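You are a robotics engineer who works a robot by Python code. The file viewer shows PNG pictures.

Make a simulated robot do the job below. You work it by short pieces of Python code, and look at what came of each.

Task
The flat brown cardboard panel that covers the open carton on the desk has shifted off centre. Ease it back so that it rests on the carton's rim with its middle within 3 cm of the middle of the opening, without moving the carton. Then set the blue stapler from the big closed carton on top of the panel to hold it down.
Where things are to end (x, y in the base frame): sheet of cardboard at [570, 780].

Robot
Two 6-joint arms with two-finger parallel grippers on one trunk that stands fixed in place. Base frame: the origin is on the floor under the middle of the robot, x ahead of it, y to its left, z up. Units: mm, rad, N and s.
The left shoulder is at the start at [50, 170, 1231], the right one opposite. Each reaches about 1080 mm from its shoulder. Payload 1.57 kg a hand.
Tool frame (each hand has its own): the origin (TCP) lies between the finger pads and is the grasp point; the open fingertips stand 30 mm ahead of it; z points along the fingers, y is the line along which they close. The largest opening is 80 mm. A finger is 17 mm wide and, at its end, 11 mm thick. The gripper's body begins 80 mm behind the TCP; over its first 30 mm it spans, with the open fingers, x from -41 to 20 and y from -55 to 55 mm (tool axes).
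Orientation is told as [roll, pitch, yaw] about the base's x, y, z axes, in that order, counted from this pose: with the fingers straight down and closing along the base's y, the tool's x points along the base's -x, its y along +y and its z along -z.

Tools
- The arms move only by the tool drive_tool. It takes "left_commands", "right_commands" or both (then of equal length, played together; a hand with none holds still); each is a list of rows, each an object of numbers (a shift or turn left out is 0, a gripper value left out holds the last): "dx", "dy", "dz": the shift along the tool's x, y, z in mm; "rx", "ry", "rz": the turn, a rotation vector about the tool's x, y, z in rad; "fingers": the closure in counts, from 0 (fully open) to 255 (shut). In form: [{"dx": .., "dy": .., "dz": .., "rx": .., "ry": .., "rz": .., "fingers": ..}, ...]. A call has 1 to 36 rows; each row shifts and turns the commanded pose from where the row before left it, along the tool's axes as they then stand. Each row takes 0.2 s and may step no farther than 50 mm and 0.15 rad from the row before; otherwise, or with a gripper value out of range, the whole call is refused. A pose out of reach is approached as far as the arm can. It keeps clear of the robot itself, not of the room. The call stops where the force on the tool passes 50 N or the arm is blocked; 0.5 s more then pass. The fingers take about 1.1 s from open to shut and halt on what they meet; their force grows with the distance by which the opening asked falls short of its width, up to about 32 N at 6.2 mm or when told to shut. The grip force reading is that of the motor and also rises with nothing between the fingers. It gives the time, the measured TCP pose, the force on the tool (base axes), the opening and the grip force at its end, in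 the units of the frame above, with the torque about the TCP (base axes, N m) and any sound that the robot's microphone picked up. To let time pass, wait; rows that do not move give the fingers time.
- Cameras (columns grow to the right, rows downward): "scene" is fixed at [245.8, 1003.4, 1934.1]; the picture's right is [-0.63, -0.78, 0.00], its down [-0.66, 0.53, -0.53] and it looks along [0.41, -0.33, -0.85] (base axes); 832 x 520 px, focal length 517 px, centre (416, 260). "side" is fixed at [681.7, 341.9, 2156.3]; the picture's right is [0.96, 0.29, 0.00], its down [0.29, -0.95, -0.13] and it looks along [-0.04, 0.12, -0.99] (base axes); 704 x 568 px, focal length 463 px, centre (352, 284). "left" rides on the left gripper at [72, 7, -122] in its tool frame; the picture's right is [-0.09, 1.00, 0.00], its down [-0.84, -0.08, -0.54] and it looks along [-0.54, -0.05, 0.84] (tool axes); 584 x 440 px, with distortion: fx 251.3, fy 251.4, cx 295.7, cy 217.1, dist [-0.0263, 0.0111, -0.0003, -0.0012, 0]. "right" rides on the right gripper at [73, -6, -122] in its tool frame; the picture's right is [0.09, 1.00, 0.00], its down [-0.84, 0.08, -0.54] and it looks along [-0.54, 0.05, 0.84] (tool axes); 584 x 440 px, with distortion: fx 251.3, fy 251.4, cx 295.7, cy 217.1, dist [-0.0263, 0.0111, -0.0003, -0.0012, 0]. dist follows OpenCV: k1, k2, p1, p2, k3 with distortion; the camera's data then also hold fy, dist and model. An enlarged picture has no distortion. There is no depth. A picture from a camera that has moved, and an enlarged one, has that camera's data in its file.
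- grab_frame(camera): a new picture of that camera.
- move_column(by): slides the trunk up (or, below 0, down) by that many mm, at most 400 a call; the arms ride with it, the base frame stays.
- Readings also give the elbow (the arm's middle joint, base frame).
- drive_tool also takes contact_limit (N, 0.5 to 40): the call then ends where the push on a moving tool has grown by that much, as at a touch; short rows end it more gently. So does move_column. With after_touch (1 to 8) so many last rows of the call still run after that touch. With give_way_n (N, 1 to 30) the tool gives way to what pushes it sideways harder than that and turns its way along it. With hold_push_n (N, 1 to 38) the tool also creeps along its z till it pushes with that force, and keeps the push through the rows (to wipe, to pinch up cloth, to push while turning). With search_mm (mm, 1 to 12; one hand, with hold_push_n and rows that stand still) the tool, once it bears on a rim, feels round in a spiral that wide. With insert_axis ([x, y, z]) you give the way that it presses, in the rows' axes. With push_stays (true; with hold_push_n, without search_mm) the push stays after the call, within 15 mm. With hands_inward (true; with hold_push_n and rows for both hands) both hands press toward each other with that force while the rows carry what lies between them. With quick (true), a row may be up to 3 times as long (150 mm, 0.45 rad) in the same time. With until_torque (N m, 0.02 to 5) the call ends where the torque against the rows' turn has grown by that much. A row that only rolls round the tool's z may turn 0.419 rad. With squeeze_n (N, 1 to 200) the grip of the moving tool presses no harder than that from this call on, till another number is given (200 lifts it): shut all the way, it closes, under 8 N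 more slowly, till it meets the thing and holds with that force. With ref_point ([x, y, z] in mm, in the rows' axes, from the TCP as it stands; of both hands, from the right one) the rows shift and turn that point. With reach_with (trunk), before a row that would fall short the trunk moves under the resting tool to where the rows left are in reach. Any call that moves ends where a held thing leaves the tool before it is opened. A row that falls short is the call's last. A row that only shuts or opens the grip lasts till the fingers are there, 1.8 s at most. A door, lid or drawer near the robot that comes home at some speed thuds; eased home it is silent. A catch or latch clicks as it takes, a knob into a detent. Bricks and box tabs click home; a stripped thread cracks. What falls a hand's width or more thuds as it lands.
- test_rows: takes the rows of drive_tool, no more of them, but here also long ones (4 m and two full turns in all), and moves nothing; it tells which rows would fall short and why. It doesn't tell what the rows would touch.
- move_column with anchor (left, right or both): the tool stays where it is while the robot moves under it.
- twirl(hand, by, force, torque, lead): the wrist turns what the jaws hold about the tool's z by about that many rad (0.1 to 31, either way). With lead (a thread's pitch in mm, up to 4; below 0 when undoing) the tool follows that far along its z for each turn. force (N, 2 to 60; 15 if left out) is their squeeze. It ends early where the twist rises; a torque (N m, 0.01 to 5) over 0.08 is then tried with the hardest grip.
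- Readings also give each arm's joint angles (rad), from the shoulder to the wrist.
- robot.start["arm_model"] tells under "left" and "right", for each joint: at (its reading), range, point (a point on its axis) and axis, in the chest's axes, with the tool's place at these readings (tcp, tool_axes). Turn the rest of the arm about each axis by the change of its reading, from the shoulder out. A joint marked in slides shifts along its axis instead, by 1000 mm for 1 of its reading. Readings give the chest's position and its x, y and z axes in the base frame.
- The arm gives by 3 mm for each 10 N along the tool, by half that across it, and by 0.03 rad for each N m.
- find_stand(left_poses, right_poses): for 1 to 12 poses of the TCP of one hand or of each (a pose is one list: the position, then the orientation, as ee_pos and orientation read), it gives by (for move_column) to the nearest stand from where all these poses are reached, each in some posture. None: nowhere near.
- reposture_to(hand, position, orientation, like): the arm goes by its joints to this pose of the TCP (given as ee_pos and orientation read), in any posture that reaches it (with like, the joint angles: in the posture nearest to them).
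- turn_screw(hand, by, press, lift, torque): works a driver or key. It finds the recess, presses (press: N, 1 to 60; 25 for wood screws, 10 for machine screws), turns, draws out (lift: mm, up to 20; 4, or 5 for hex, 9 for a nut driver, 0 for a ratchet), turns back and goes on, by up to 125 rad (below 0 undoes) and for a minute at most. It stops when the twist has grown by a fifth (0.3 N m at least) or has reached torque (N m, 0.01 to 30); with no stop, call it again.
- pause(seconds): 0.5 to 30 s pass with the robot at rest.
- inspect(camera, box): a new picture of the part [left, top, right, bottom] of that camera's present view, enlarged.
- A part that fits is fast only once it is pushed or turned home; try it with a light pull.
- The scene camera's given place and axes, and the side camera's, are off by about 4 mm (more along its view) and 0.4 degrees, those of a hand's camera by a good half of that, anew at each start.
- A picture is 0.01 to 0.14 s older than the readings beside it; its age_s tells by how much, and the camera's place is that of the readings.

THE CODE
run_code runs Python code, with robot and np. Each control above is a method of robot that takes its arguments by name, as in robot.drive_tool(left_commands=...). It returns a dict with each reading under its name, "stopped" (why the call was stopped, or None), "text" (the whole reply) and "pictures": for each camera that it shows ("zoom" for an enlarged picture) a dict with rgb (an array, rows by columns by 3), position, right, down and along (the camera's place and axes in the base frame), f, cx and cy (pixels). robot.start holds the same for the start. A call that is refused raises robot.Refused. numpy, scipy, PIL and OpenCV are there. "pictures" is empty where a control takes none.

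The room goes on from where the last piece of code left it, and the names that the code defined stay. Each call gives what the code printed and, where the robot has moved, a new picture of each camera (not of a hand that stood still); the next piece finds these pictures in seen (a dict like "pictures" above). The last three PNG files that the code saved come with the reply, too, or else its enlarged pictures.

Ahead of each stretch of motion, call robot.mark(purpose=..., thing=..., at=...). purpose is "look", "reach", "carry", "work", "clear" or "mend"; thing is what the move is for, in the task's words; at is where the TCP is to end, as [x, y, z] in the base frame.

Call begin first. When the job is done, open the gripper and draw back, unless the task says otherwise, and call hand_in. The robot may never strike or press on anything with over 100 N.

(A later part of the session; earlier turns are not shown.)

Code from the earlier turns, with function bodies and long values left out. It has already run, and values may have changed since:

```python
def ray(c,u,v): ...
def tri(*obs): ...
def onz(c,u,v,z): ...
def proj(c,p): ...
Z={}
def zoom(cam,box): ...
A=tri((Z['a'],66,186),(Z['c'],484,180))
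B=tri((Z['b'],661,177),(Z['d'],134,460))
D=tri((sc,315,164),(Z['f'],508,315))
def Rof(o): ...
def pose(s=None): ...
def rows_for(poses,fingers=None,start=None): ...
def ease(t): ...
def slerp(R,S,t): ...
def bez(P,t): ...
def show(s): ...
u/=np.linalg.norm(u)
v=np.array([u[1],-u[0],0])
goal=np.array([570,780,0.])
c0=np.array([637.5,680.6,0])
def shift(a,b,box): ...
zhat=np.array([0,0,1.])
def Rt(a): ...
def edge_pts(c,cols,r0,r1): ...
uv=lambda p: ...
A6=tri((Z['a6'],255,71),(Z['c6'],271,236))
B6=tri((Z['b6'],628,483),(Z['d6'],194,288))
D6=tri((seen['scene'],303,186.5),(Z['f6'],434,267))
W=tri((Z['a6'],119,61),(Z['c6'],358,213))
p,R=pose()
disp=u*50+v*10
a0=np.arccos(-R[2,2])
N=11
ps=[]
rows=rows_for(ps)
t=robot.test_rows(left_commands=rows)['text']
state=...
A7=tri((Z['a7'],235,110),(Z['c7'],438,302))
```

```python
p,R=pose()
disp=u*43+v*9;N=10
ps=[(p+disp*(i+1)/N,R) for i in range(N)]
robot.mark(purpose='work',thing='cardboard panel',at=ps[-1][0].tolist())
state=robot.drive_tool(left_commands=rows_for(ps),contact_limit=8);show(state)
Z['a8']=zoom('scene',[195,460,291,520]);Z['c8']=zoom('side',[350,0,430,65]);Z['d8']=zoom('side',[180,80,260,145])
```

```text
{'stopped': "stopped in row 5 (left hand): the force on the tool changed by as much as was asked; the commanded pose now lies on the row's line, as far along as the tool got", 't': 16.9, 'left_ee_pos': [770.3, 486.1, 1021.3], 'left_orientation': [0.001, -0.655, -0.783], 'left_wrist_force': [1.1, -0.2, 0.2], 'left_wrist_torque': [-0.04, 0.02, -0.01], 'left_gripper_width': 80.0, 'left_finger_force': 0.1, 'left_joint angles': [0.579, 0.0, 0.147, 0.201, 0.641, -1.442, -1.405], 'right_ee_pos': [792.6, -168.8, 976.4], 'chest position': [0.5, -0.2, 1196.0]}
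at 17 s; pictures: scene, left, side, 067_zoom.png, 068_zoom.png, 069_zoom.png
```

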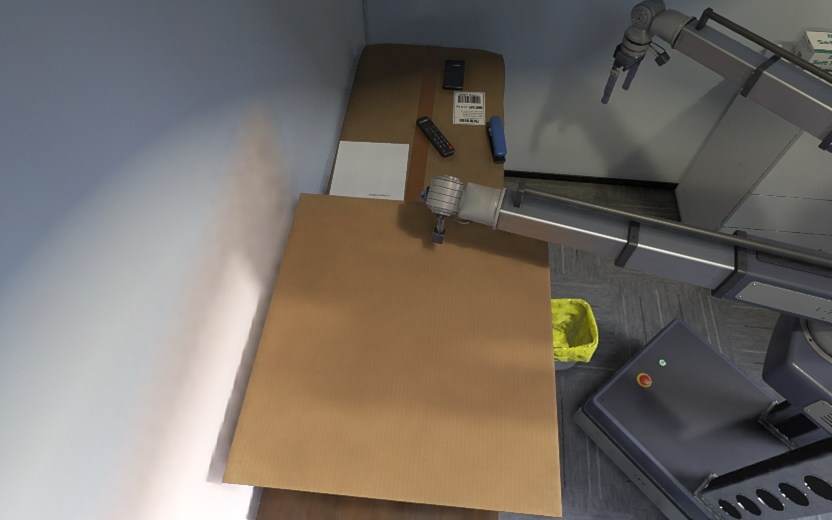

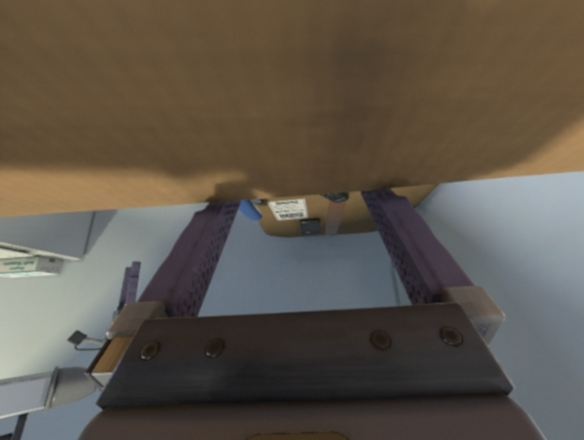

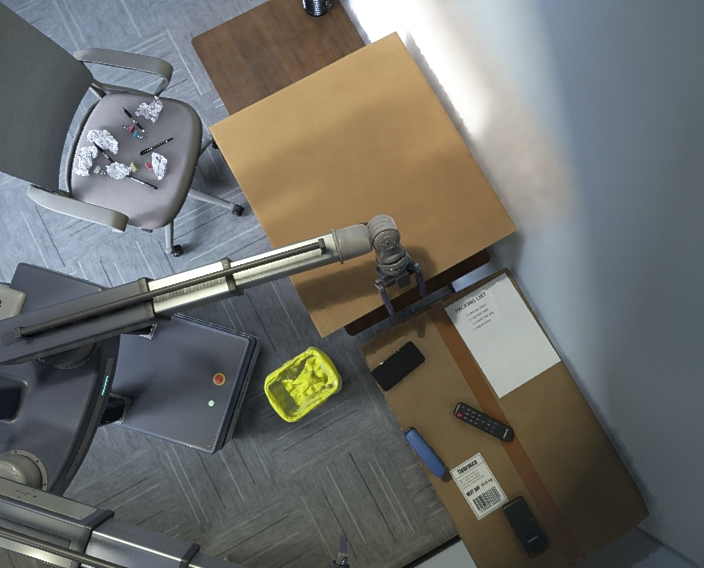

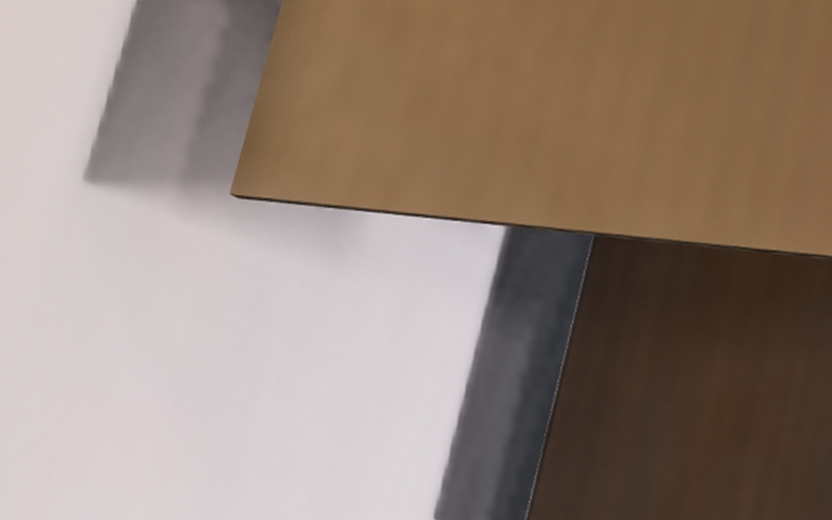

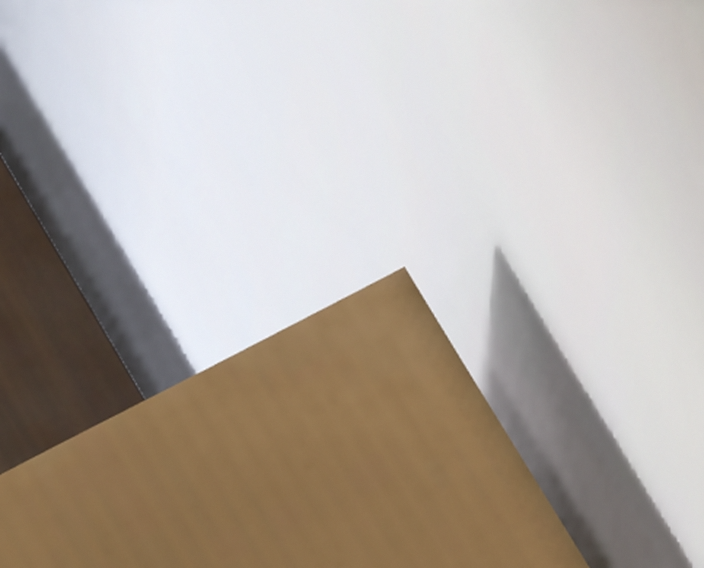

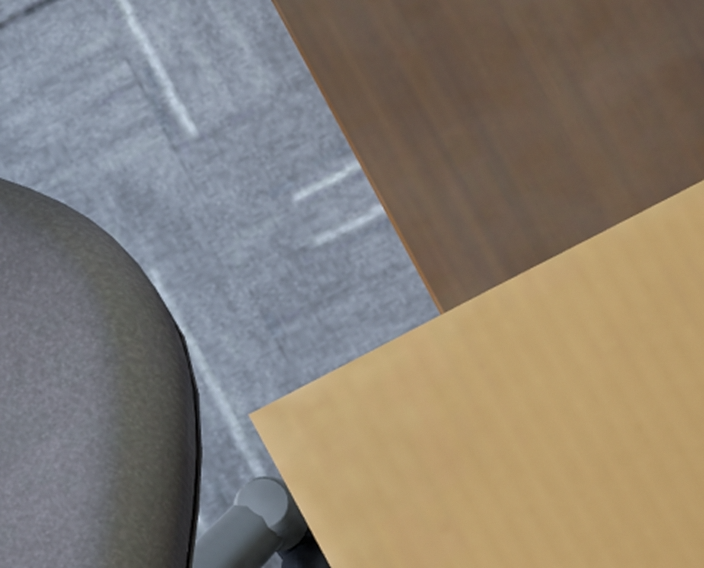

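```python
Z['b8']=zoom('scene',[470,460,566,520]);Z['fl8']=zoom('scene',[270,455,366,515]);Z['f8']=zoom('side',[460,200,560,280])
A8=tri((Z['a8'],230,193),(Z['c8'],405,267));print('A',uv(A8[0]),A8[1])
print('B',uv(onz(Z['d8'],249,413,1018.5)),'was',uv(onz(Z['d7'],274,437,1018.5)))
print('flap corners would be at',proj(Z['b8'],onz(Z['b7b'],66,403,900)),proj(Z['fl8'],onz(Z['fl7'],238,282,900)))
```

```text
A (426.9, 1220.0, 1020.6) [2.3, 2.3]
B (424.1, 662.5, 1018.5) was (413.9, 665.6, 1018.5)
flap corners would be at [ 66.33212694 403.28865041] [238.27769405 281.85266528]
at 17 s; pictures: 071_zoom.png, 072_zoom.png, 073_zoom.png
```

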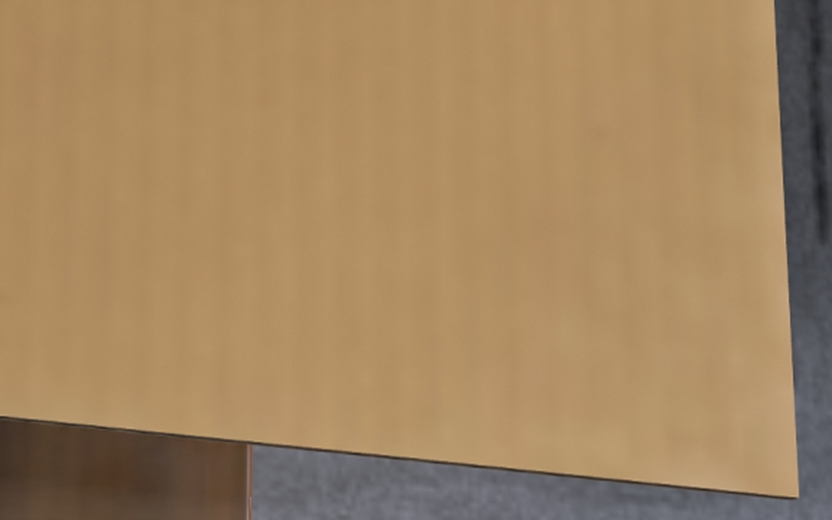

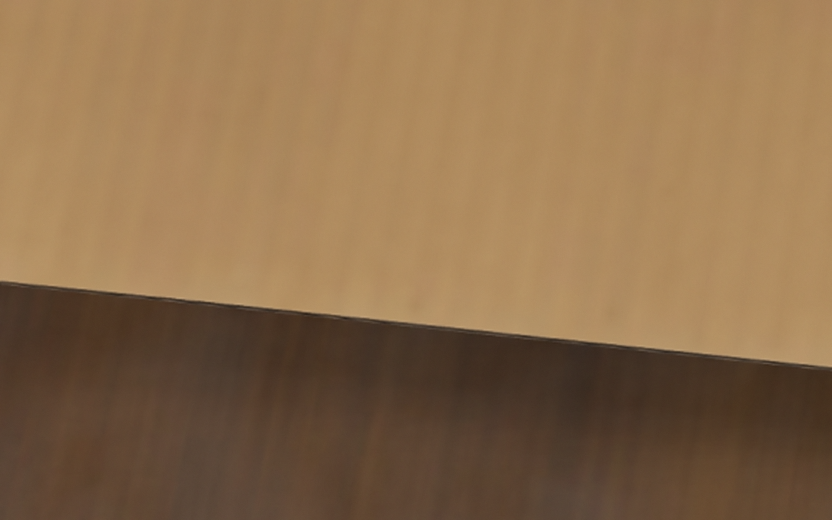

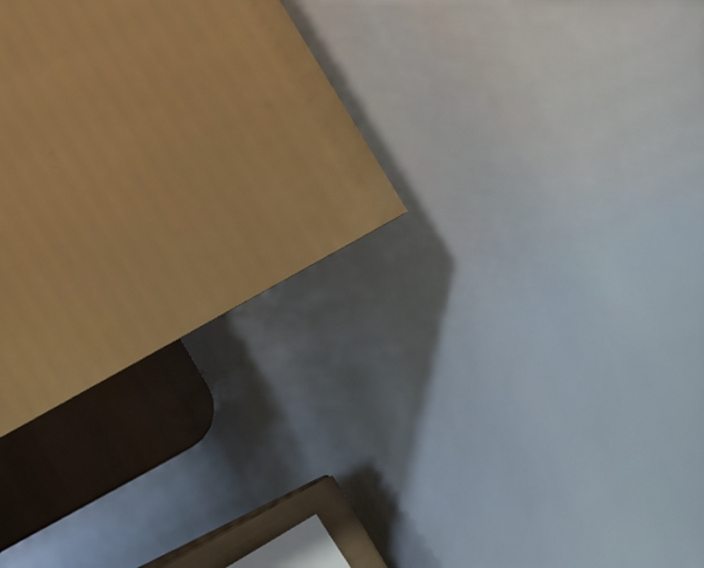

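```python
p,R=pose()
disp=u*35.5+v*11;N=8
a0=np.arccos(-R[2,2]);ps=[]
for i in range(N):
    up=8.0*(i+1)/N
    a=np.arccos(np.cos(a0)-up/220)
    ps.append((p+disp*(i+1)/N+zhat*up,R@(Rt(a0).T@Rt(a))))
rows=rows_for(ps)
t=robot.test_rows(left_commands=rows)['text'];print(t)
if t.startswith('every'):
    robot.mark(purpose='work',thing='cardboard panel',at=ps[-1][0].tolist())
    state=robot.drive_tool(left_commands=rows,contact_limit=10);show(state)
    Z['a9']=zoom('scene',[195,460,291,520]);Z['c9']=zoom('side',[350,0,430,65]);Z['d9']=zoom('side',[180,80,260,145])
```

```text
every row is in reach
{'stopped': None, 't': 19.1, 'left_ee_pos': [752.8, 518.6, 1029.7], 'left_orientation': [0.002, -0.715, -0.782], 'left_wrist_force': [1.5, -1.5, 3.6], 'left_wrist_torque': [-0.13, 0.1, 0.04], 'left_gripper_width': 80.0, 'left_finger_force': 0.0, 'left_joint angles': [0.641, 0.0, 0.148, 0.201, 0.707, -1.471, -1.459], 'right_ee_pos': [792.4, -169.4, 976.7], 'chest position': [0.3, -0.5, 1196.1]}
at 19 s; pictures: scene, left, side, 076_zoom.png, 077_zoom.png, 078_zoom.png
```

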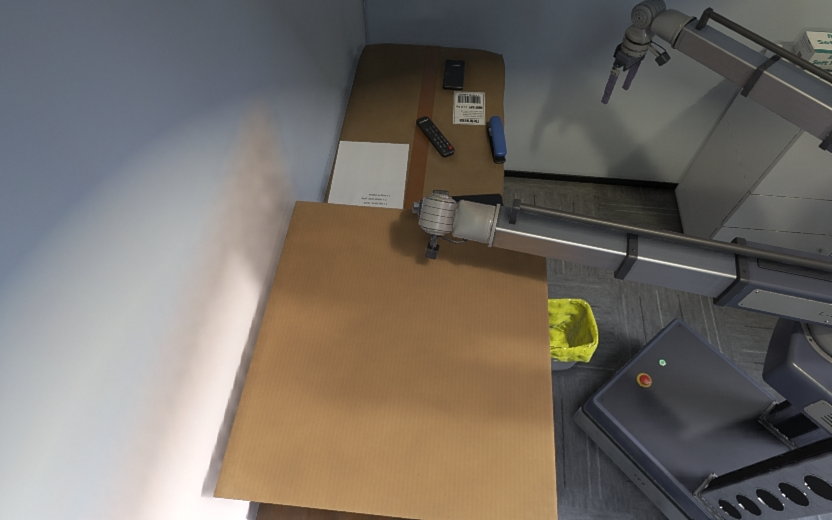

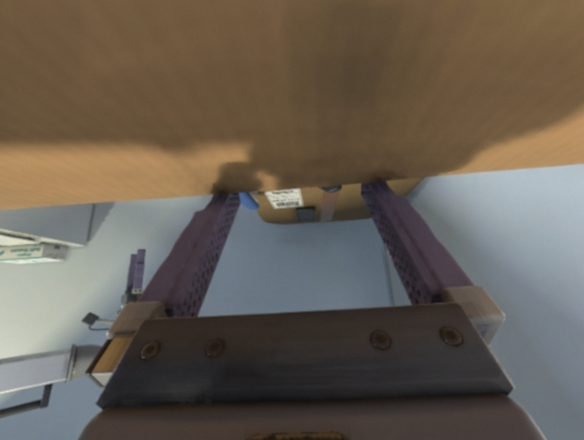

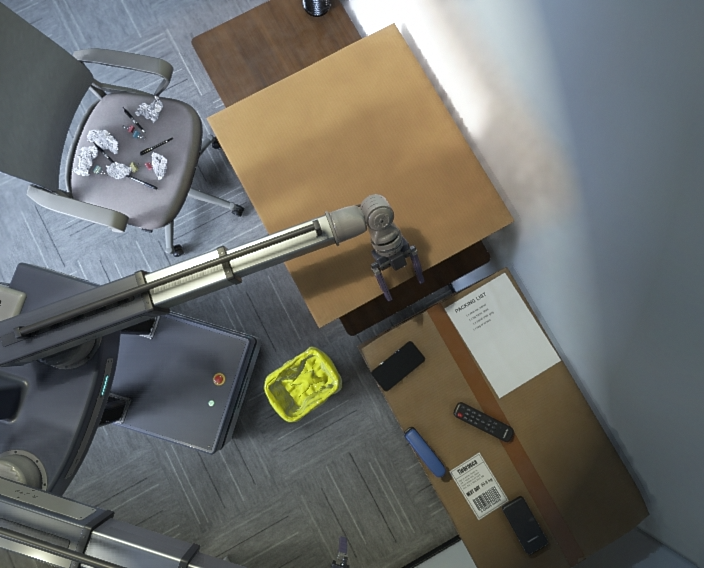

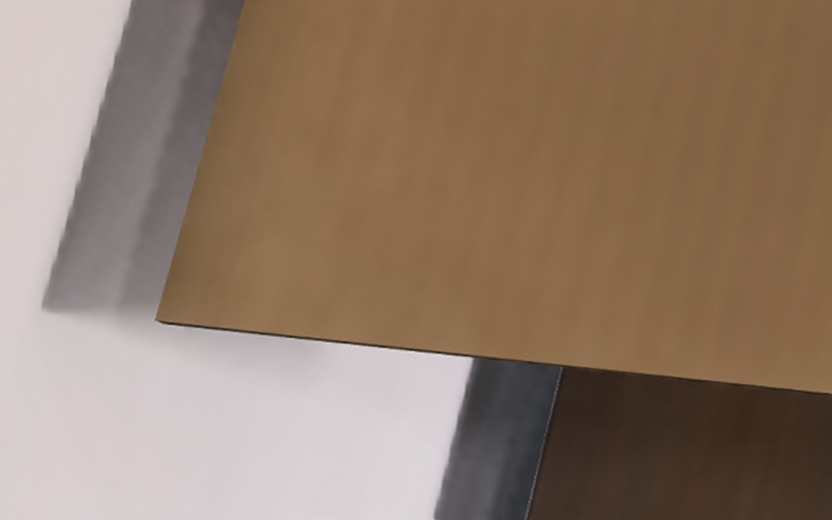

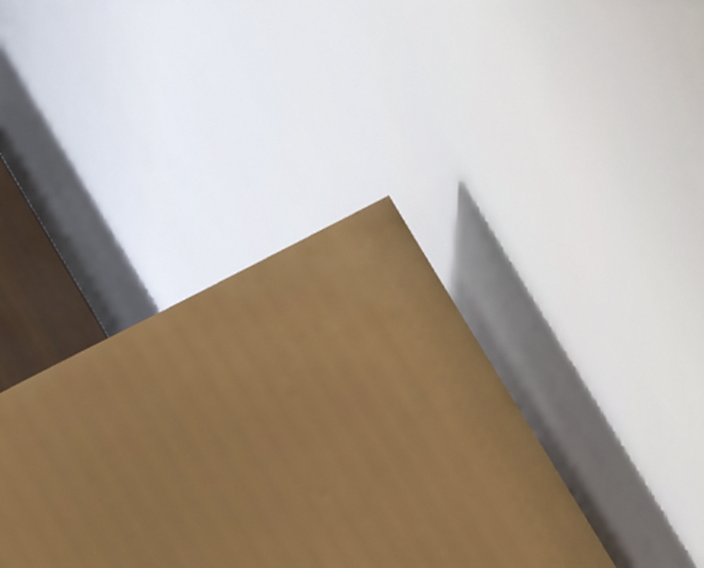

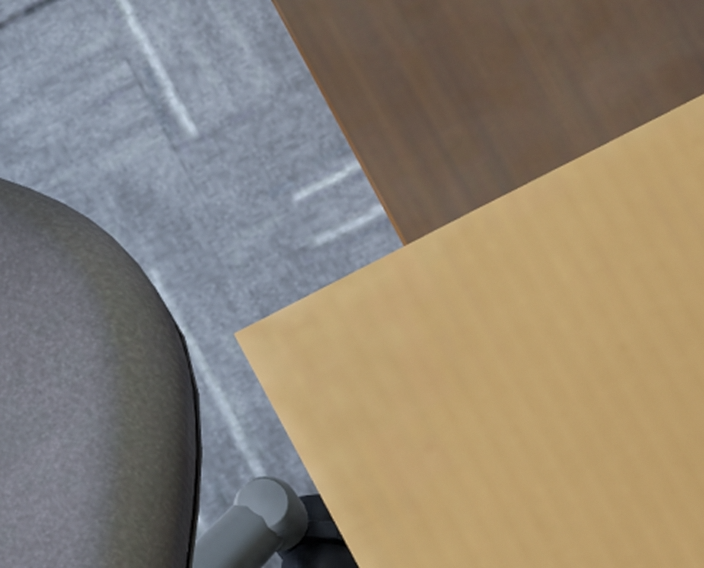

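```python
Z['f9']=zoom('side',[470,190,550,255]);Z['g9']=zoom('side',[280,290,360,355]);Z['D9']=zoom('scene',[260,175,340,225])
A9=tri((Z['a9'],156,320),(Z['c9'],389,195));print('A',uv(A9[0]),A9[1])
print('B',uv(onz(Z['d9'],234,333,1018.5)))
```

```text
A (449.9, 1227.1, 1020.9) [2.3, 2.3]
B (448.8, 669.7, 1018.5)
at 19 s; pictures: 080_zoom.png, 081_zoom.png, 082_zoom.png
```

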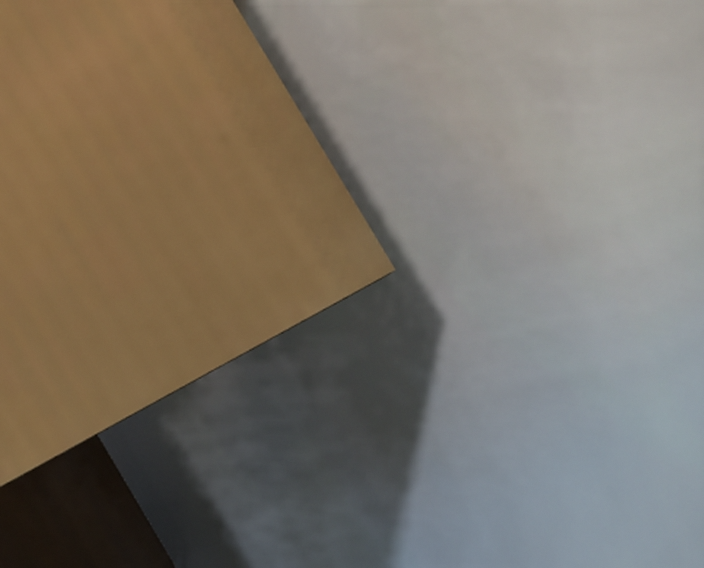

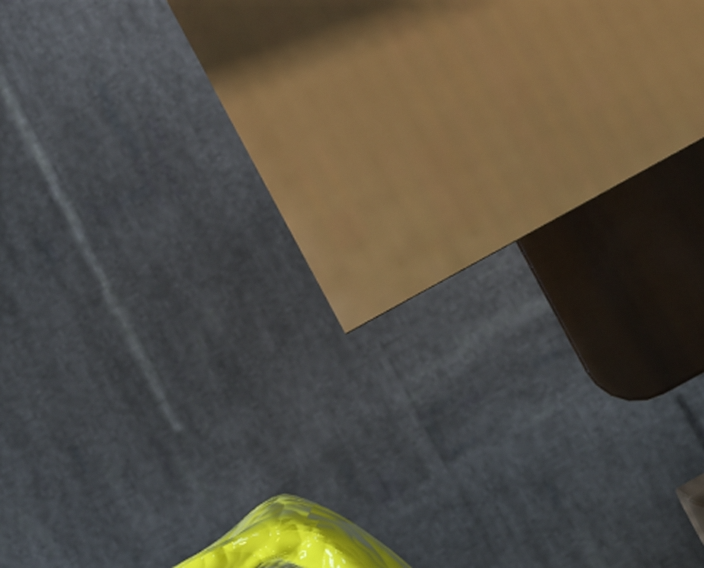

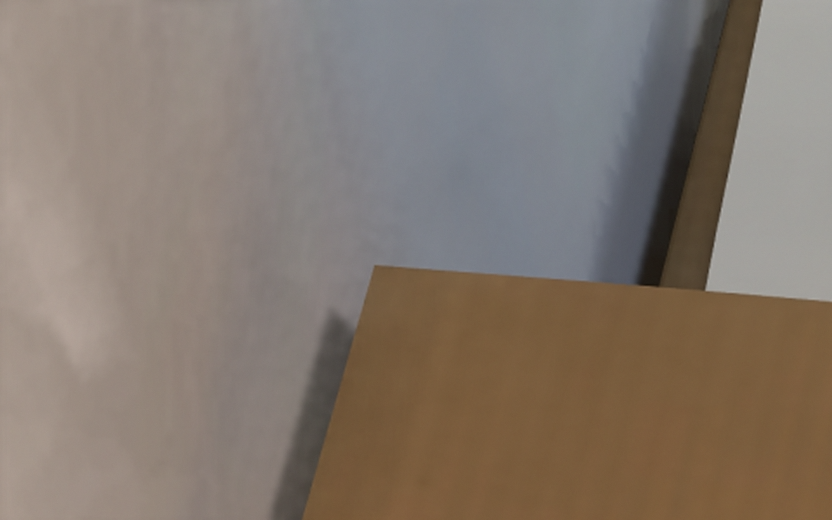

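```python
C9=onz(Z['g9'],345,333,1006.6);D9=tri((Z['D9'],374,265),(Z['f9'],395,270))
c9=(A9[0]+onz(Z['d9'],234,333,1018.5)+C9+D9[0])/4;print('centre',c9,uv(c9))
Z['st_r']=zoom('right',[420,195,560,300])
Z['st_sd2']=zoom('side',[385,415,475,490])
Z['st_sc2']=zoom('scene',[450,105,546,170])
```

```text
centre [ 568.475  773.725 1014.05 ] (139.8, 949.9, 1014.0)
at 19 s; pictures: 083_zoom.png, 084_zoom.png, 085_zoom.png
```

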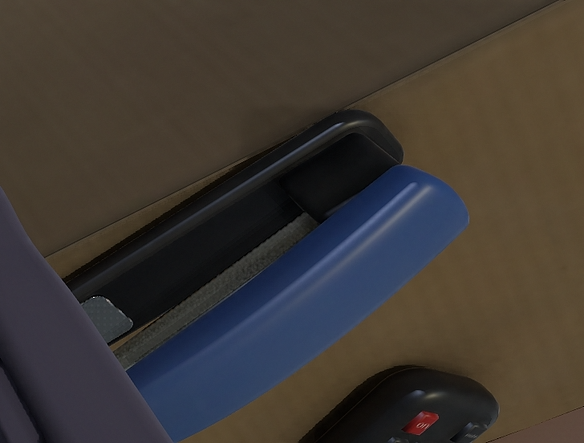

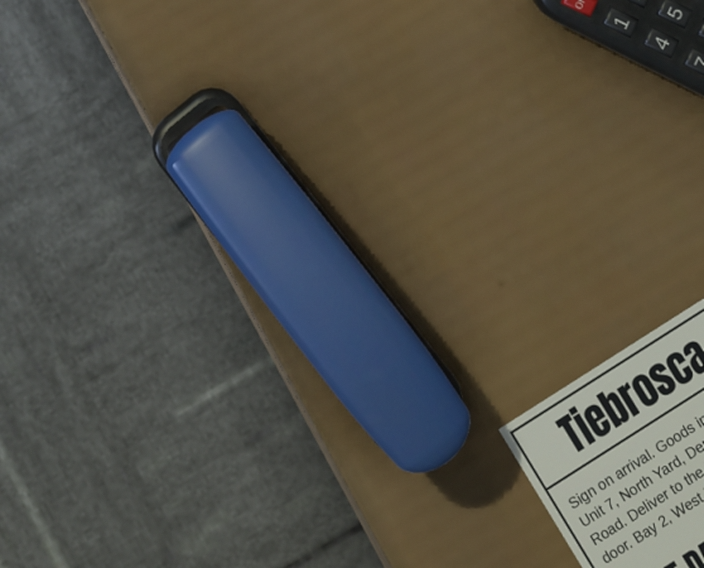

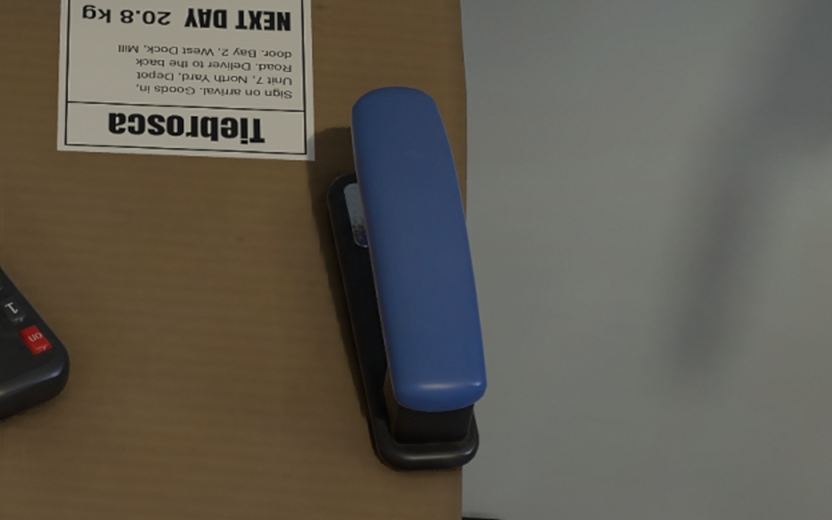

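```python
print('red  ',tri((Z['st_l'],503,303),(Z['rem_l2'],170,180),(Z['st_r'],421,423),(Z['e3'],309,243)))
print('red fixed',tri((Z['st_sc'],129,332),(Z['st_sd'],522,86)))
print('label corner',tri((Z['st_l'],355,390),(Z['rem_l2'],170,361),(Z['e3'],310,292)),tri((Z['st_sc'],145,195),(Z['st_sd'],633,299)))
print('nose',tri((Z['st_l'],192,357),(Z['e3'],189,342),(Z['st_sd2'],449,463)))
print('heel top',tri((Z['st_l'],320,122),(Z['st_l2'],200,178),(Z['st_r'],440,185),(Z['e3'],127,255)))
print('heel base',tri((Z['st_l'],326,86),(Z['st_l2'],215,95),(Z['st_r'],385,127)))
print('anvil corner',tri((Z['st_l2'],352,313),(Z['st_sc2'],352,243),(Z['e3'],190,285)))
for z in (795,):
    for n,px in dict(heelL=(155,150),heelR=(222,90),heelM=(180,108)).items(): print(n,onz(Z['st_sd2'],*px,z))
for n,px,z in (('hl',(168,165),820),('hr',(238,110),820),('ml',(280,326),835),('mr',(362,262),835),('nl',(398,466),845),('nr',(468,408),845)): print(n,onz(Z['st_sd2'],*px,z))
print('base right side',onz(Z['st_l2'],285,110,793),onz(Z['st_l2'],392,350,793),'left side',onz(Z['st_l'],285,90,793),onz(Z['st_l'],173,270,793),onz(Z['st_r'],335,115,793),onz(Z['st_r'],65,283,793))
```

```text
red   (array([1026.2,  235.4,  820.5]), [0.2, 1.1, 3.1, 2.0])
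red fixed (array([1031.7,  239. ,  805. ]), [0.7, 0.7])
label corner (array([1110.3,  149.6,  803. ]), [1.3, 0.5, 1.6]) (array([1116.8,  152.7,  784.8]), [1.1, 1.1])
nose (array([1013.1,   75.2,  857.7]), [0.8, 2.5, 2.9])
heel top (array([899.7, 151.4, 834.8]), [2.7, 3.2, 3.8, 3.3])
heel base (array([896.2, 154.5, 802.8]), [0.9, 2.1, 2.2])
anvil corner (array([974.9, 133.5, 834.7]), [3.7, 2.2, 1.9])
heelL [896.6 140.3 795. ]
heelR [914.8 168.6 795. ]
heelM [901.4 157.7 795. ]
hl [898.7 140.3 820. ]
hr [918.1 166.6 820. ]
ml [950.5  99.9 835. ]
mr [973. 130. 835.]
nl [1001.9   67.5  845. ]
nr [1020.6   93.9  845. ]
base right side [924.1 155.4 793. ] [1030.7   75.7  793. ] left side [901.7 132.8 793. ] [1010.3   54.6  793. ] [896.3 144.6 793. ] [984.3  80.1 793. ]
at 19 s; pictures: none, as the robot has not moved
```

```python
def Rty(a,yaw):
    f=np.array([np.cos(yaw),np.sin(yaw),0.])
    z=np.sin(a)*f-np.cos(a)*zhat;x=-np.cos(a)*f-np.sin(a)*zhat
    return np.column_stack([x,np.cross(z,x),z])
p,R=pose()
a0=np.arccos(-R[2,2]);y0=state['left_orientation'][2];zc=p[2]+220*np.cos(a0)
ag,yg=np.radians(8),np.radians(-35)
hov=np.array([950.,119,0]);N=18;ps=[]
for i in range(N):
    t=ease((i+1)/N);k=ease(np.clip((t-0.05)/0.95,0,1))
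    a=a0+(ag-a0)*k;q=bez([p,p-u*170,hov],t);q[2]=zc-220*np.cos(a)
    ps.append((q,Rty(a,y0+(yg-y0)*k)))
rows=rows_for(ps)
print([round(np.linalg.norm([r['dx'],r['dy'],r['dz']])) for r in rows],ps[-1][0])
t=robot.test_rows(left_commands=rows)['text'];print(t)
if t.startswith('every'):
    robot.mark(purpose='reach',thing='blue stapler',at=[950,119,839])
    state=robot.drive_tool(left_commands=rows);show(state)
```

```text
[3, 9, 14, 19, 23, 27, 31, 35, 37, 38, 39, 38, 37, 33, 29, 22, 15, 5] [950.        119.        977.9612057]
every row is in reach
{'stopped': None, 't': 23.1, 'left_ee_pos': [948.1, 118.7, 977.7], 'left_orientation': [0.0, -0.141, -0.619], 'left_wrist_force': [0.4, 0.6, 0.8], 'left_wrist_torque': [0.01, 0.0, -0.04], 'left_gripper_width': 80.0, 'left_finger_force': 0.0, 'left_joint angles': [-0.038, 0.0, 0.234, 0.237, 0.079, -1.452, -0.586], 'right_ee_pos': [793.5, -170.5, 975.6], 'chest position': [0.9, -1.0, 1196.0]}
at 23 s; pictures: scene, left, side
```

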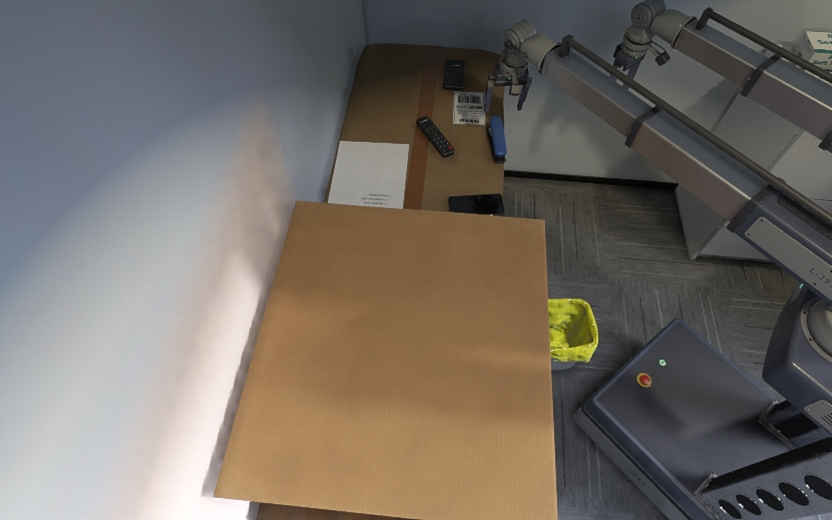

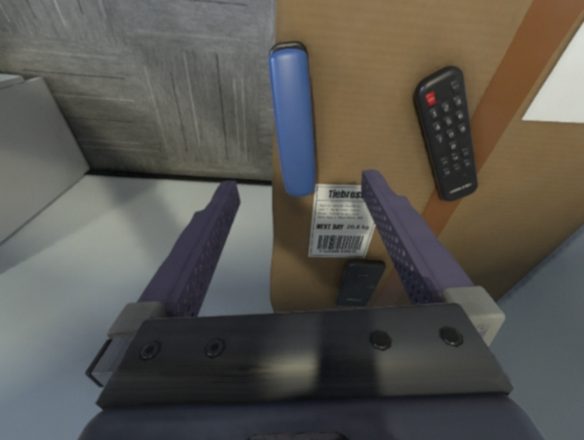

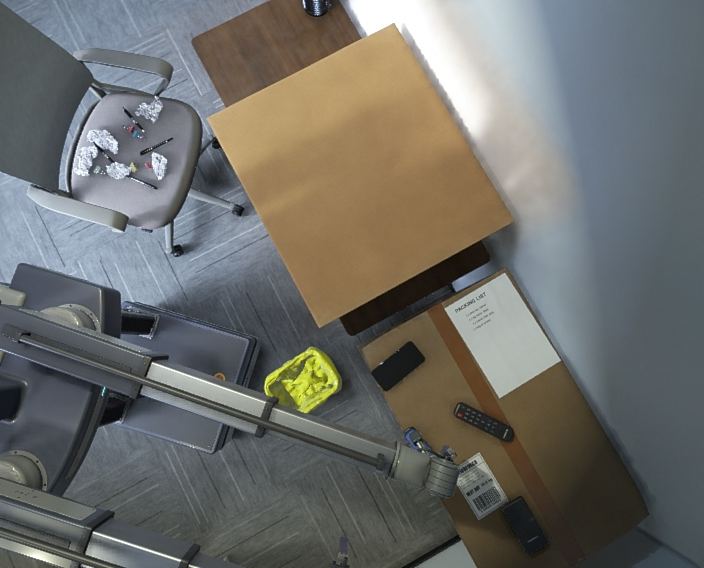

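```python
Z['h1']=zoom('left',[190,30,430,210])
Z['h2']=zoom('left',[390,50,500,135])
Z['h3']=zoom('left',[290,170,400,265])
```

```text
at 23 s; pictures: 089_zoom.png, 090_zoom.png, 091_zoom.png
```

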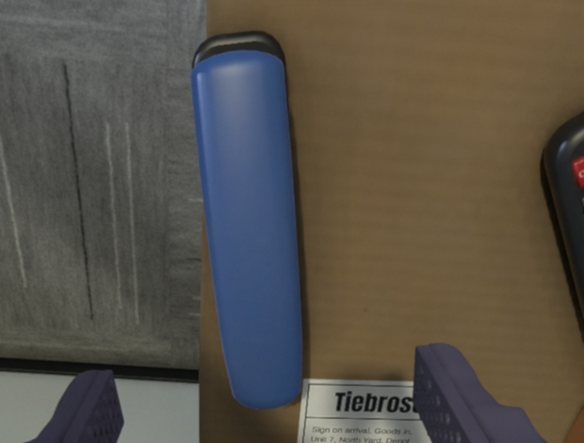

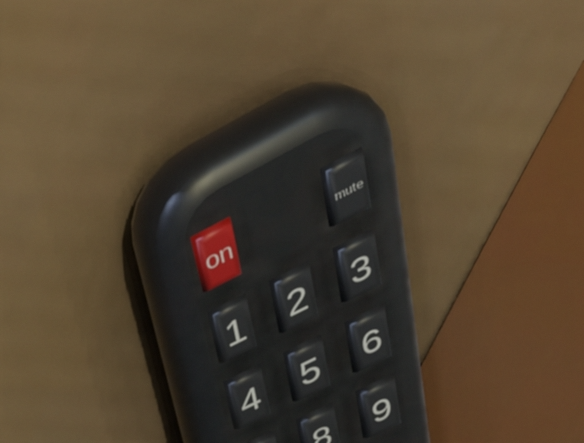

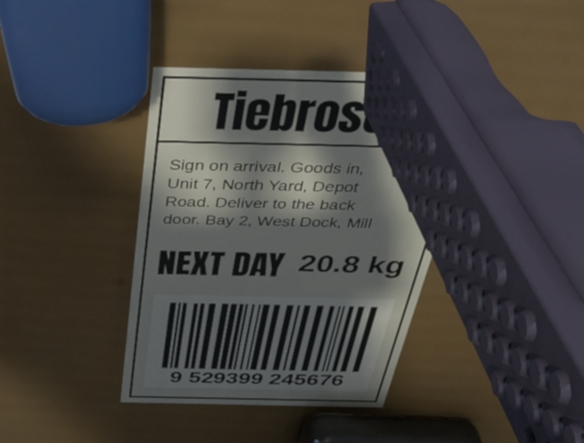

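```python
print('red',tri((Z['st_l'],503,303),(Z['rem_l2'],170,180),(Z['h2'],218,255)),tri((Z['st_r'],421,423),(Z['h2'],218,255)))
print('label',tri((Z['h3'],153,67),(Z['rem_l2'],52,367),(Z['e3'],219,299)),tri((Z['h3'],153,67),(Z['st_sd2'],501,430)))
print('heel base',tri((Z['h1'],236,34),(Z['st_l'],326,86),(Z['st_l2'],215,95),(Z['st_r'],385,127)))
p,R=pose();f=np.array([np.cos(-0.619),np.sin(-0.619),0]);s=np.array([-f[1],f[0],0])
for n,px,z in (('heel base',(236,33),808),('heel top',(238,55),832),('ml',(209,230),845),('mr',(298,225),845),('nose',(267,408),855),('nl',(229,390),855),('nr',(302,385),855),('bl',(193,62),808),('br',(285,58),808)):
    q=onz(Z['h1'],*px,z);print(n,q,round((q-p)@f,1),round((q-p)@s,1))
```

```text
red (array([1028.3,  235.1,  819.7]), [1.2, 0.4, 1.0]) (array([1027.4,  235.8,  818.3]), [2.6, 2.6])
label (array([1064.1,   81.3,  790.8]), [16.5, 33.1, 17.5]) (array([1043.2,   79.7,  805.2]), [3.1, 3.1])
heel base (array([897.3, 154.3, 802.2]), [2.4, 1.1, 1.2, 3.1])
heel base [899.1 154.7 808. ] -60.8 0.9
heel top [902.8 152.7 832. ] -56.6 1.4
ml [938.  105.8 845. ] -0.7 -16.4
mr [959.9 134.  845. ] 0.7 19.3
nose [1015.3   71.1  855. ] 82.4 0.2
nl [995.7  64.4 855. ] 70.3 -16.6
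nr [1015.9   91.7  855. ] 70.9 17.3
bl [895.1 135.7 808. ] -53.0 -16.9
br [917.6 163.8 808. ] -51.0 19.0
at 23 s; pictures: none, as the robot has not moved
```

```python
robot.mark(purpose='reach',thing='blue stapler',at=[948,119,839])
state=robot.move_column(by=-139);show(state)
Z['k1']=zoom('left',[170,60,430,260]);Z['k2']=zoom('scene',[450,95,546,170])
```

```text
{'stopped': None, 't': 25.3, 'left_ee_pos': [948.5, 119.0, 839.0], 'left_orientation': [0.002, -0.139, -0.619], 'left_wrist_force': [-0.5, -0.2, -0.9], 'left_wrist_torque': [0.03, -0.01, -0.05], 'left_gripper_width': 80.0, 'left_finger_force': 0.0, 'left_joint angles': [-0.037, 0.0, 0.236, 0.237, 0.075, -1.452, -0.586], 'right_ee_pos': [792.4, -169.5, 837.2], 'chest position': [1.5, -0.0, 1059.3]}
at 25 s; pictures: scene, right, left, side, 093_zoom.png, 094_zoom.png
```

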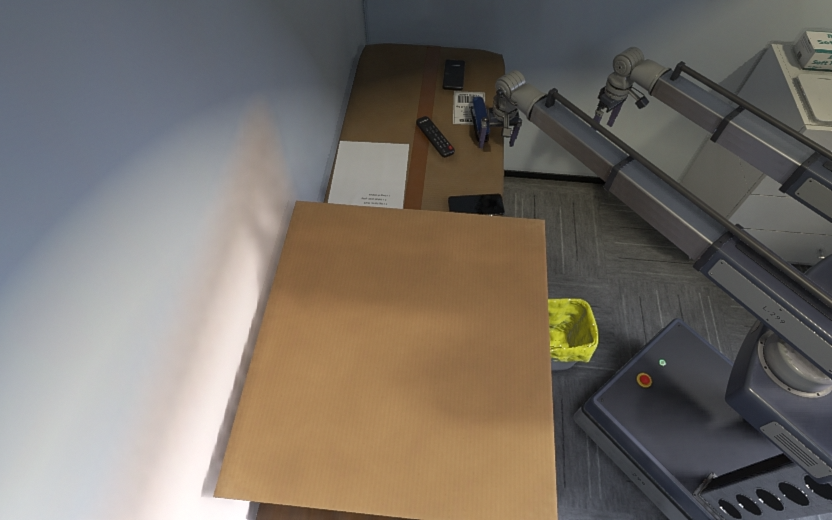

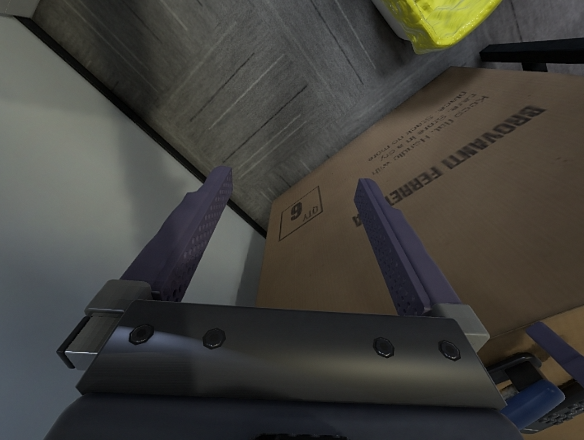

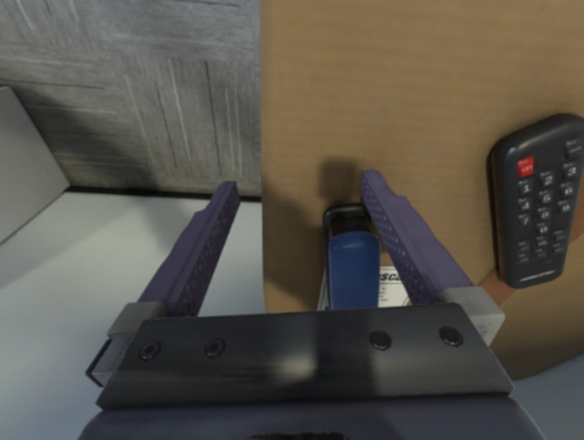

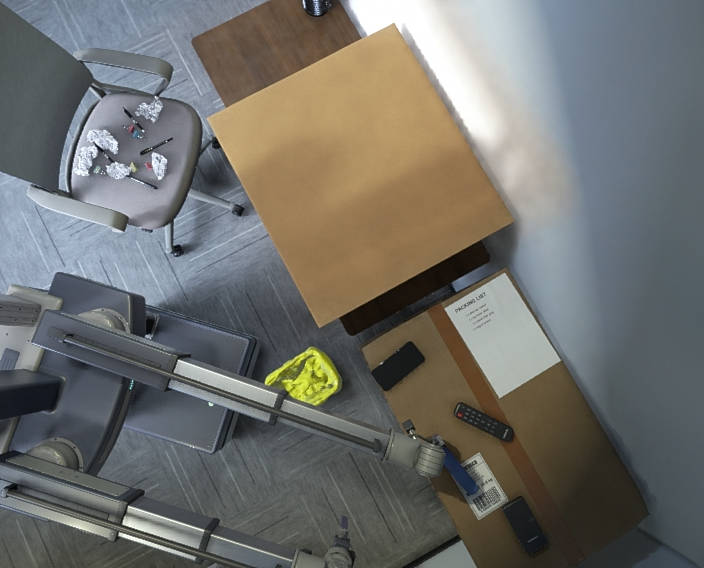

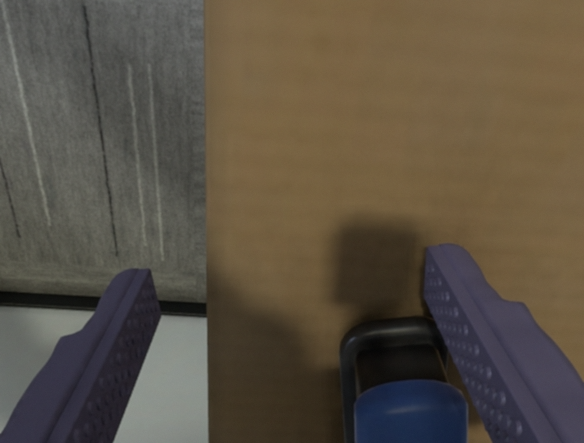

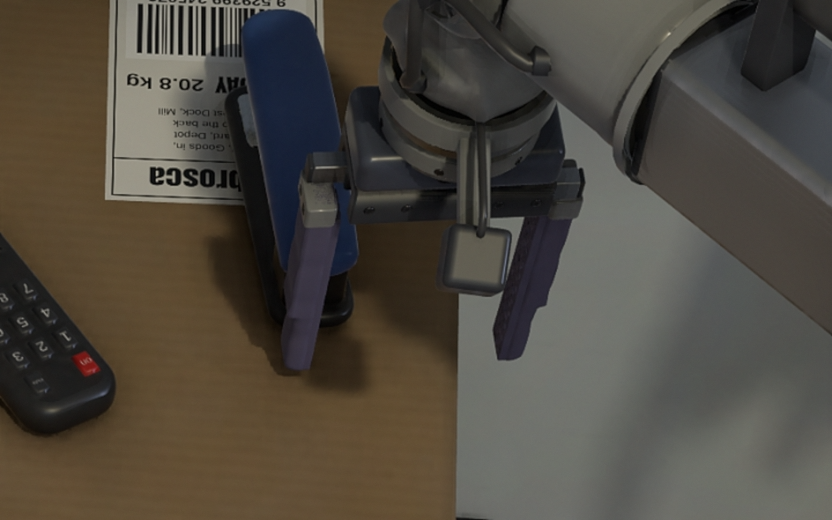

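```python
print(state['text'])
Z['k3']=zoom('side',[410,420,500,510]);Z['k4']=zoom('left',[300,190,400,320]);Z['k5']=zoom('right',[470,320,584,440])
```

```text
t: 25.3
left_ee_pos: [948.5, 119.0, 839.0]
left_orientation: [0.002, -0.139, -0.619]
left_wrist_force: [-0.5, -0.2, -0.9]
left_wrist_torque: [0.03, -0.01, -0.05]
left_gripper_width: 80.0
left_finger_force: 0.0
left_joint angles: [-0.037, 0.0, 0.236, 0.237, 0.075, -1.452, -0.586]
left_elbow: [821.3, 142.9, 1059.0]
right_ee_pos: [792.4, -169.5, 837.2]
right_orientation: [-0.001, 0.0, -0.004]
right_wrist_force: [-0.2, 0.0, 0.3]
right_wrist_torque: [-0.02, -0.01, 0.01]
right_gripper_width: 79.8
right_finger_force: 0.1
right_joint angles: [0.0, 0.0, 0.171, 0.171, 0.0, -1.571, 0.002]
right_elbow: [692.7, -172.3, 1060.3]
trunk travel left (down, up): [-564.0, 406.0]
chest position: [1.5, -0.0, 1059.3]
chest axes: [[1.0, 0.0, -0.0011], [0.0, 1.0, 0.0], [0.0011, 0.0, 1.0]]
at 25 s; pictures: 096_zoom.png, 097_zoom.png, 098_zoom.png
```

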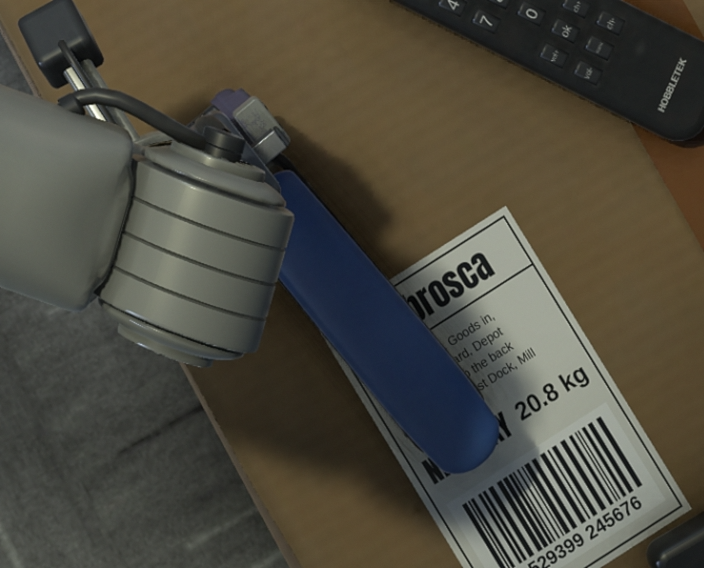

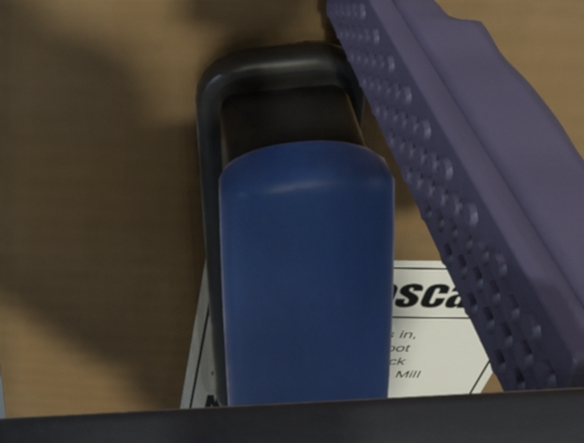

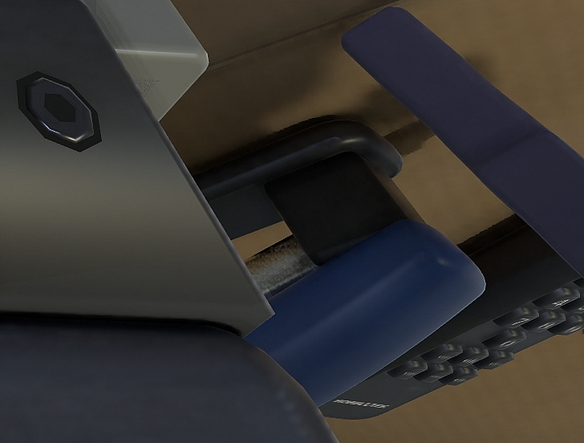

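```python
Z['k6']=zoom('left',[480,130,584,215])
print('red (two heights)',tri((Z['h2'],218,255),(seen['left'],526,167)))
print('nose side',onz(Z['k3'],478,465,850)-onz(Z['st_sd2'],449,463,850),'nose scene',onz(Z['k2'],277,11,850)-onz(Z['st_sc2'],392,88,850),'heel scene',onz(Z['k2'],312,325,795)-onz(Z['st_sc2'],427,468,795))
print('side axis now',onz(Z['k3'],300,175,830),onz(Z['k3'],497,410,845),'was',onz(Z['st_sd2'],238,110,820),onz(Z['st_sd2'],468,408,845))
p,R=pose()
for n,px,z in (('heel base',(282,45),806),('bl',(197,100),808),('bl2',(218,400),808),('top l',(220,190),832),('top r',(394,175),832),('top l2',(228,403),843),('top r2',(388,397),843)):
    q=onz(Z['k4'],*px,z);print(n,q,round((q-p)@f,1),round((q-p)@s,1))
print('label',tri((Z['h3'],153,67),(Z['st_sd2'],501,430)),tri((Z['k4'],441,261),(Z['st_l'],355,390)))
```

```text
red (two heights) (array([1030.2,  235.5,  817.9]), [0.3, 0.3])
nose side [ 94.5 -18.7   0. ] nose scene [ 94.3 -17.7   0. ] heel scene [ 93.9 -21.7   0. ]
side axis now [1013.6  146.3  830. ] [1116.1   79.1  845. ] was [918.1 166.6 820. ] [1020.6   93.9  845. ]
heel base [990.3 134.6 806. ] 25.0 37.0
bl [989.3 112.5 808. ] 37.0 18.4
bl2 [1097.    40.7  808. ] 166.4 22.4
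top l [993.5 112.3 832. ] 40.5 20.7
top r [1013.2  141.1  832. ] 39.9 55.5
top l2 [1046.1   75.3  843. ] 104.8 21.0
top r2 [1070.   105.7  843. ] 106.7 59.7
label (array([1043.2,   79.7,  805.2]), [3.1, 3.1]) (array([1024.4,  148.8,  860. ]), [12.4, 12.4])
at 25 s; pictures: 099_zoom.png
```

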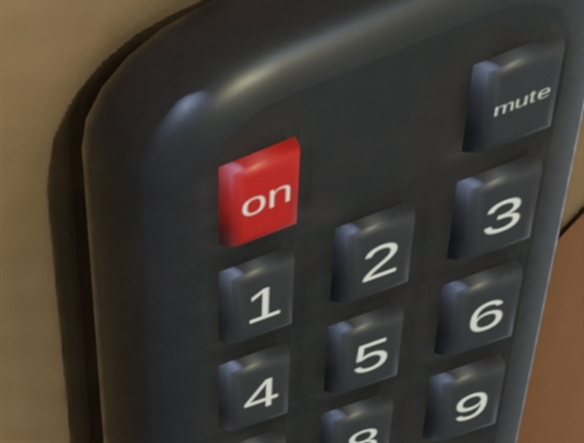

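```python
p,R=pose()
a0=np.arccos(-R[2,2]);y0=state['left_orientation'][2];zc=p[2]+220*np.cos(a0)
ag,yg=np.radians(37),np.radians(-34.4)
G=p+f*84+s*39;N=11;ps=[]
for i in range(N):
    t=ease((i+1)/N)
    a=a0+(ag-a0)*t;q=bez([p,p+s*39-f*8,p+s*39+f*5,G],t);q[2]=zc-220*np.cos(a)
    S=Rty(a,y0+(yg-y0)*t);ps.append((q,S))
    tip=q+S@np.array([-9,40,30]);print(round(np.degrees(a)),'tip f,s,z',round((tip-p)@f),round((tip-p)@s),round(tip[2]))
rows=rows_for(ps)
t=robot.test_rows(left_commands=rows)['text'];print(t,ps[-1][0])
if t.startswith('every'):
    robot.mark(purpose='mend',thing='blue stapler',at=[float(G[0]),float(G[1]),834.])
    state=robot.drive_tool(left_commands=rows);show(state)
    Z['m1']=zoom('left',[170,60,430,320]);Z['m2']=zoom('scene',[430,75,526,150])
```

```text
9 tip f,s,z 13 43 811
10 tip f,s,z 13 49 813
13 tip f,s,z 14 58 816
17 tip f,s,z 17 66 820
21 tip f,s,z 24 72 826
24 tip f,s,z 35 76 833
28 tip f,s,z 51 78 841
32 tip f,s,z 70 79 849
34 tip f,s,z 89 79 856
36 tip f,s,z 103 79 861
37 tip f,s,z 108 79 863
left hand would fall short: row 10 (row 10: joint 2, 3 at its end (1 is at the shoulder); short by 6.0 mm and 0.017 rad; no clear posture reaches the last pose from here; with reach_with the robot looks for a place from which the rows are in reach) [1039.5431818   102.025341    881.17786176]
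at 25 s; pictures: scene, side
```

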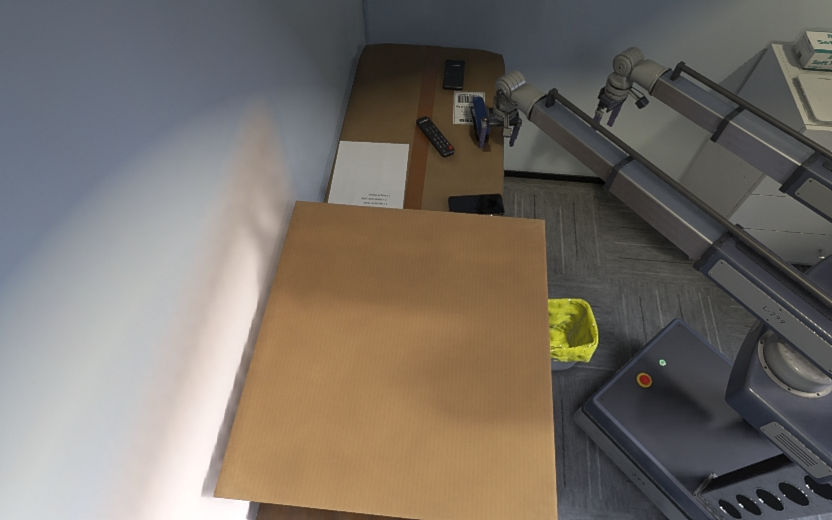

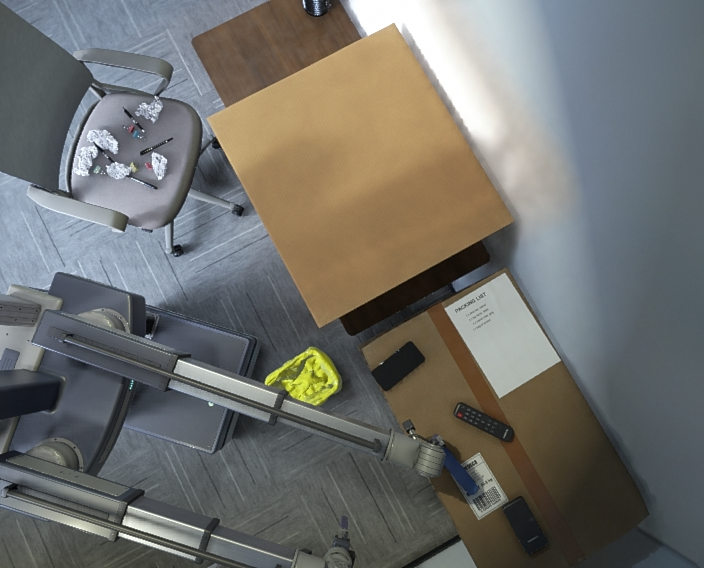

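```python
ag=np.radians(40)
G=p+f*82+s*39;N=11;ps=[]
for i in range(N):
    t=ease((i+1)/N)
    a=a0+(ag-a0)*t;q=bez([p,p+s*39-f*10,p+s*39+f*3,G],t);q[2]=zc-220*np.cos(a)
    S=Rty(a,y0+(yg-y0)*t);ps.append((q,S))
rows=rows_for(ps)
t=robot.test_rows(left_commands=rows)['text'];print(t,ps[-1][0])
if t.startswith('every'):
    robot.mark(purpose='mend',thing='blue stapler',at=[float(G[0]),float(G[1]),833.])
    state=robot.drive_tool(left_commands=rows);show(state)
    Z['m1']=zoom('left',[170,60,430,320]);Z['m2']=zoom('scene',[430,75,526,150])
```

```text
every row is in reach [1037.91426363  103.18578299  888.34789648]
{'stopped': None, 't': 28.1, 'left_ee_pos': [1036.6, 103.9, 889.1], 'left_orientation': [0.005, -0.697, -0.602], 'left_wrist_force': [-0.1, 0.4, 0.5], 'left_wrist_torque': [0.02, 0.0, 0.03], 'left_gripper_width': 80.0, 'left_finger_force': 0.1, 'left_joint angles': [0.016, 0.0, 0.234, 0.236, 0.447, -1.016, -0.745], 'right_ee_pos': [792.8, -169.7, 837.2], 'chest position': [1.5, -0.0, 1059.4]}
at 28 s; pictures: scene, left, side, 104_zoom.png, 105_zoom.png
```

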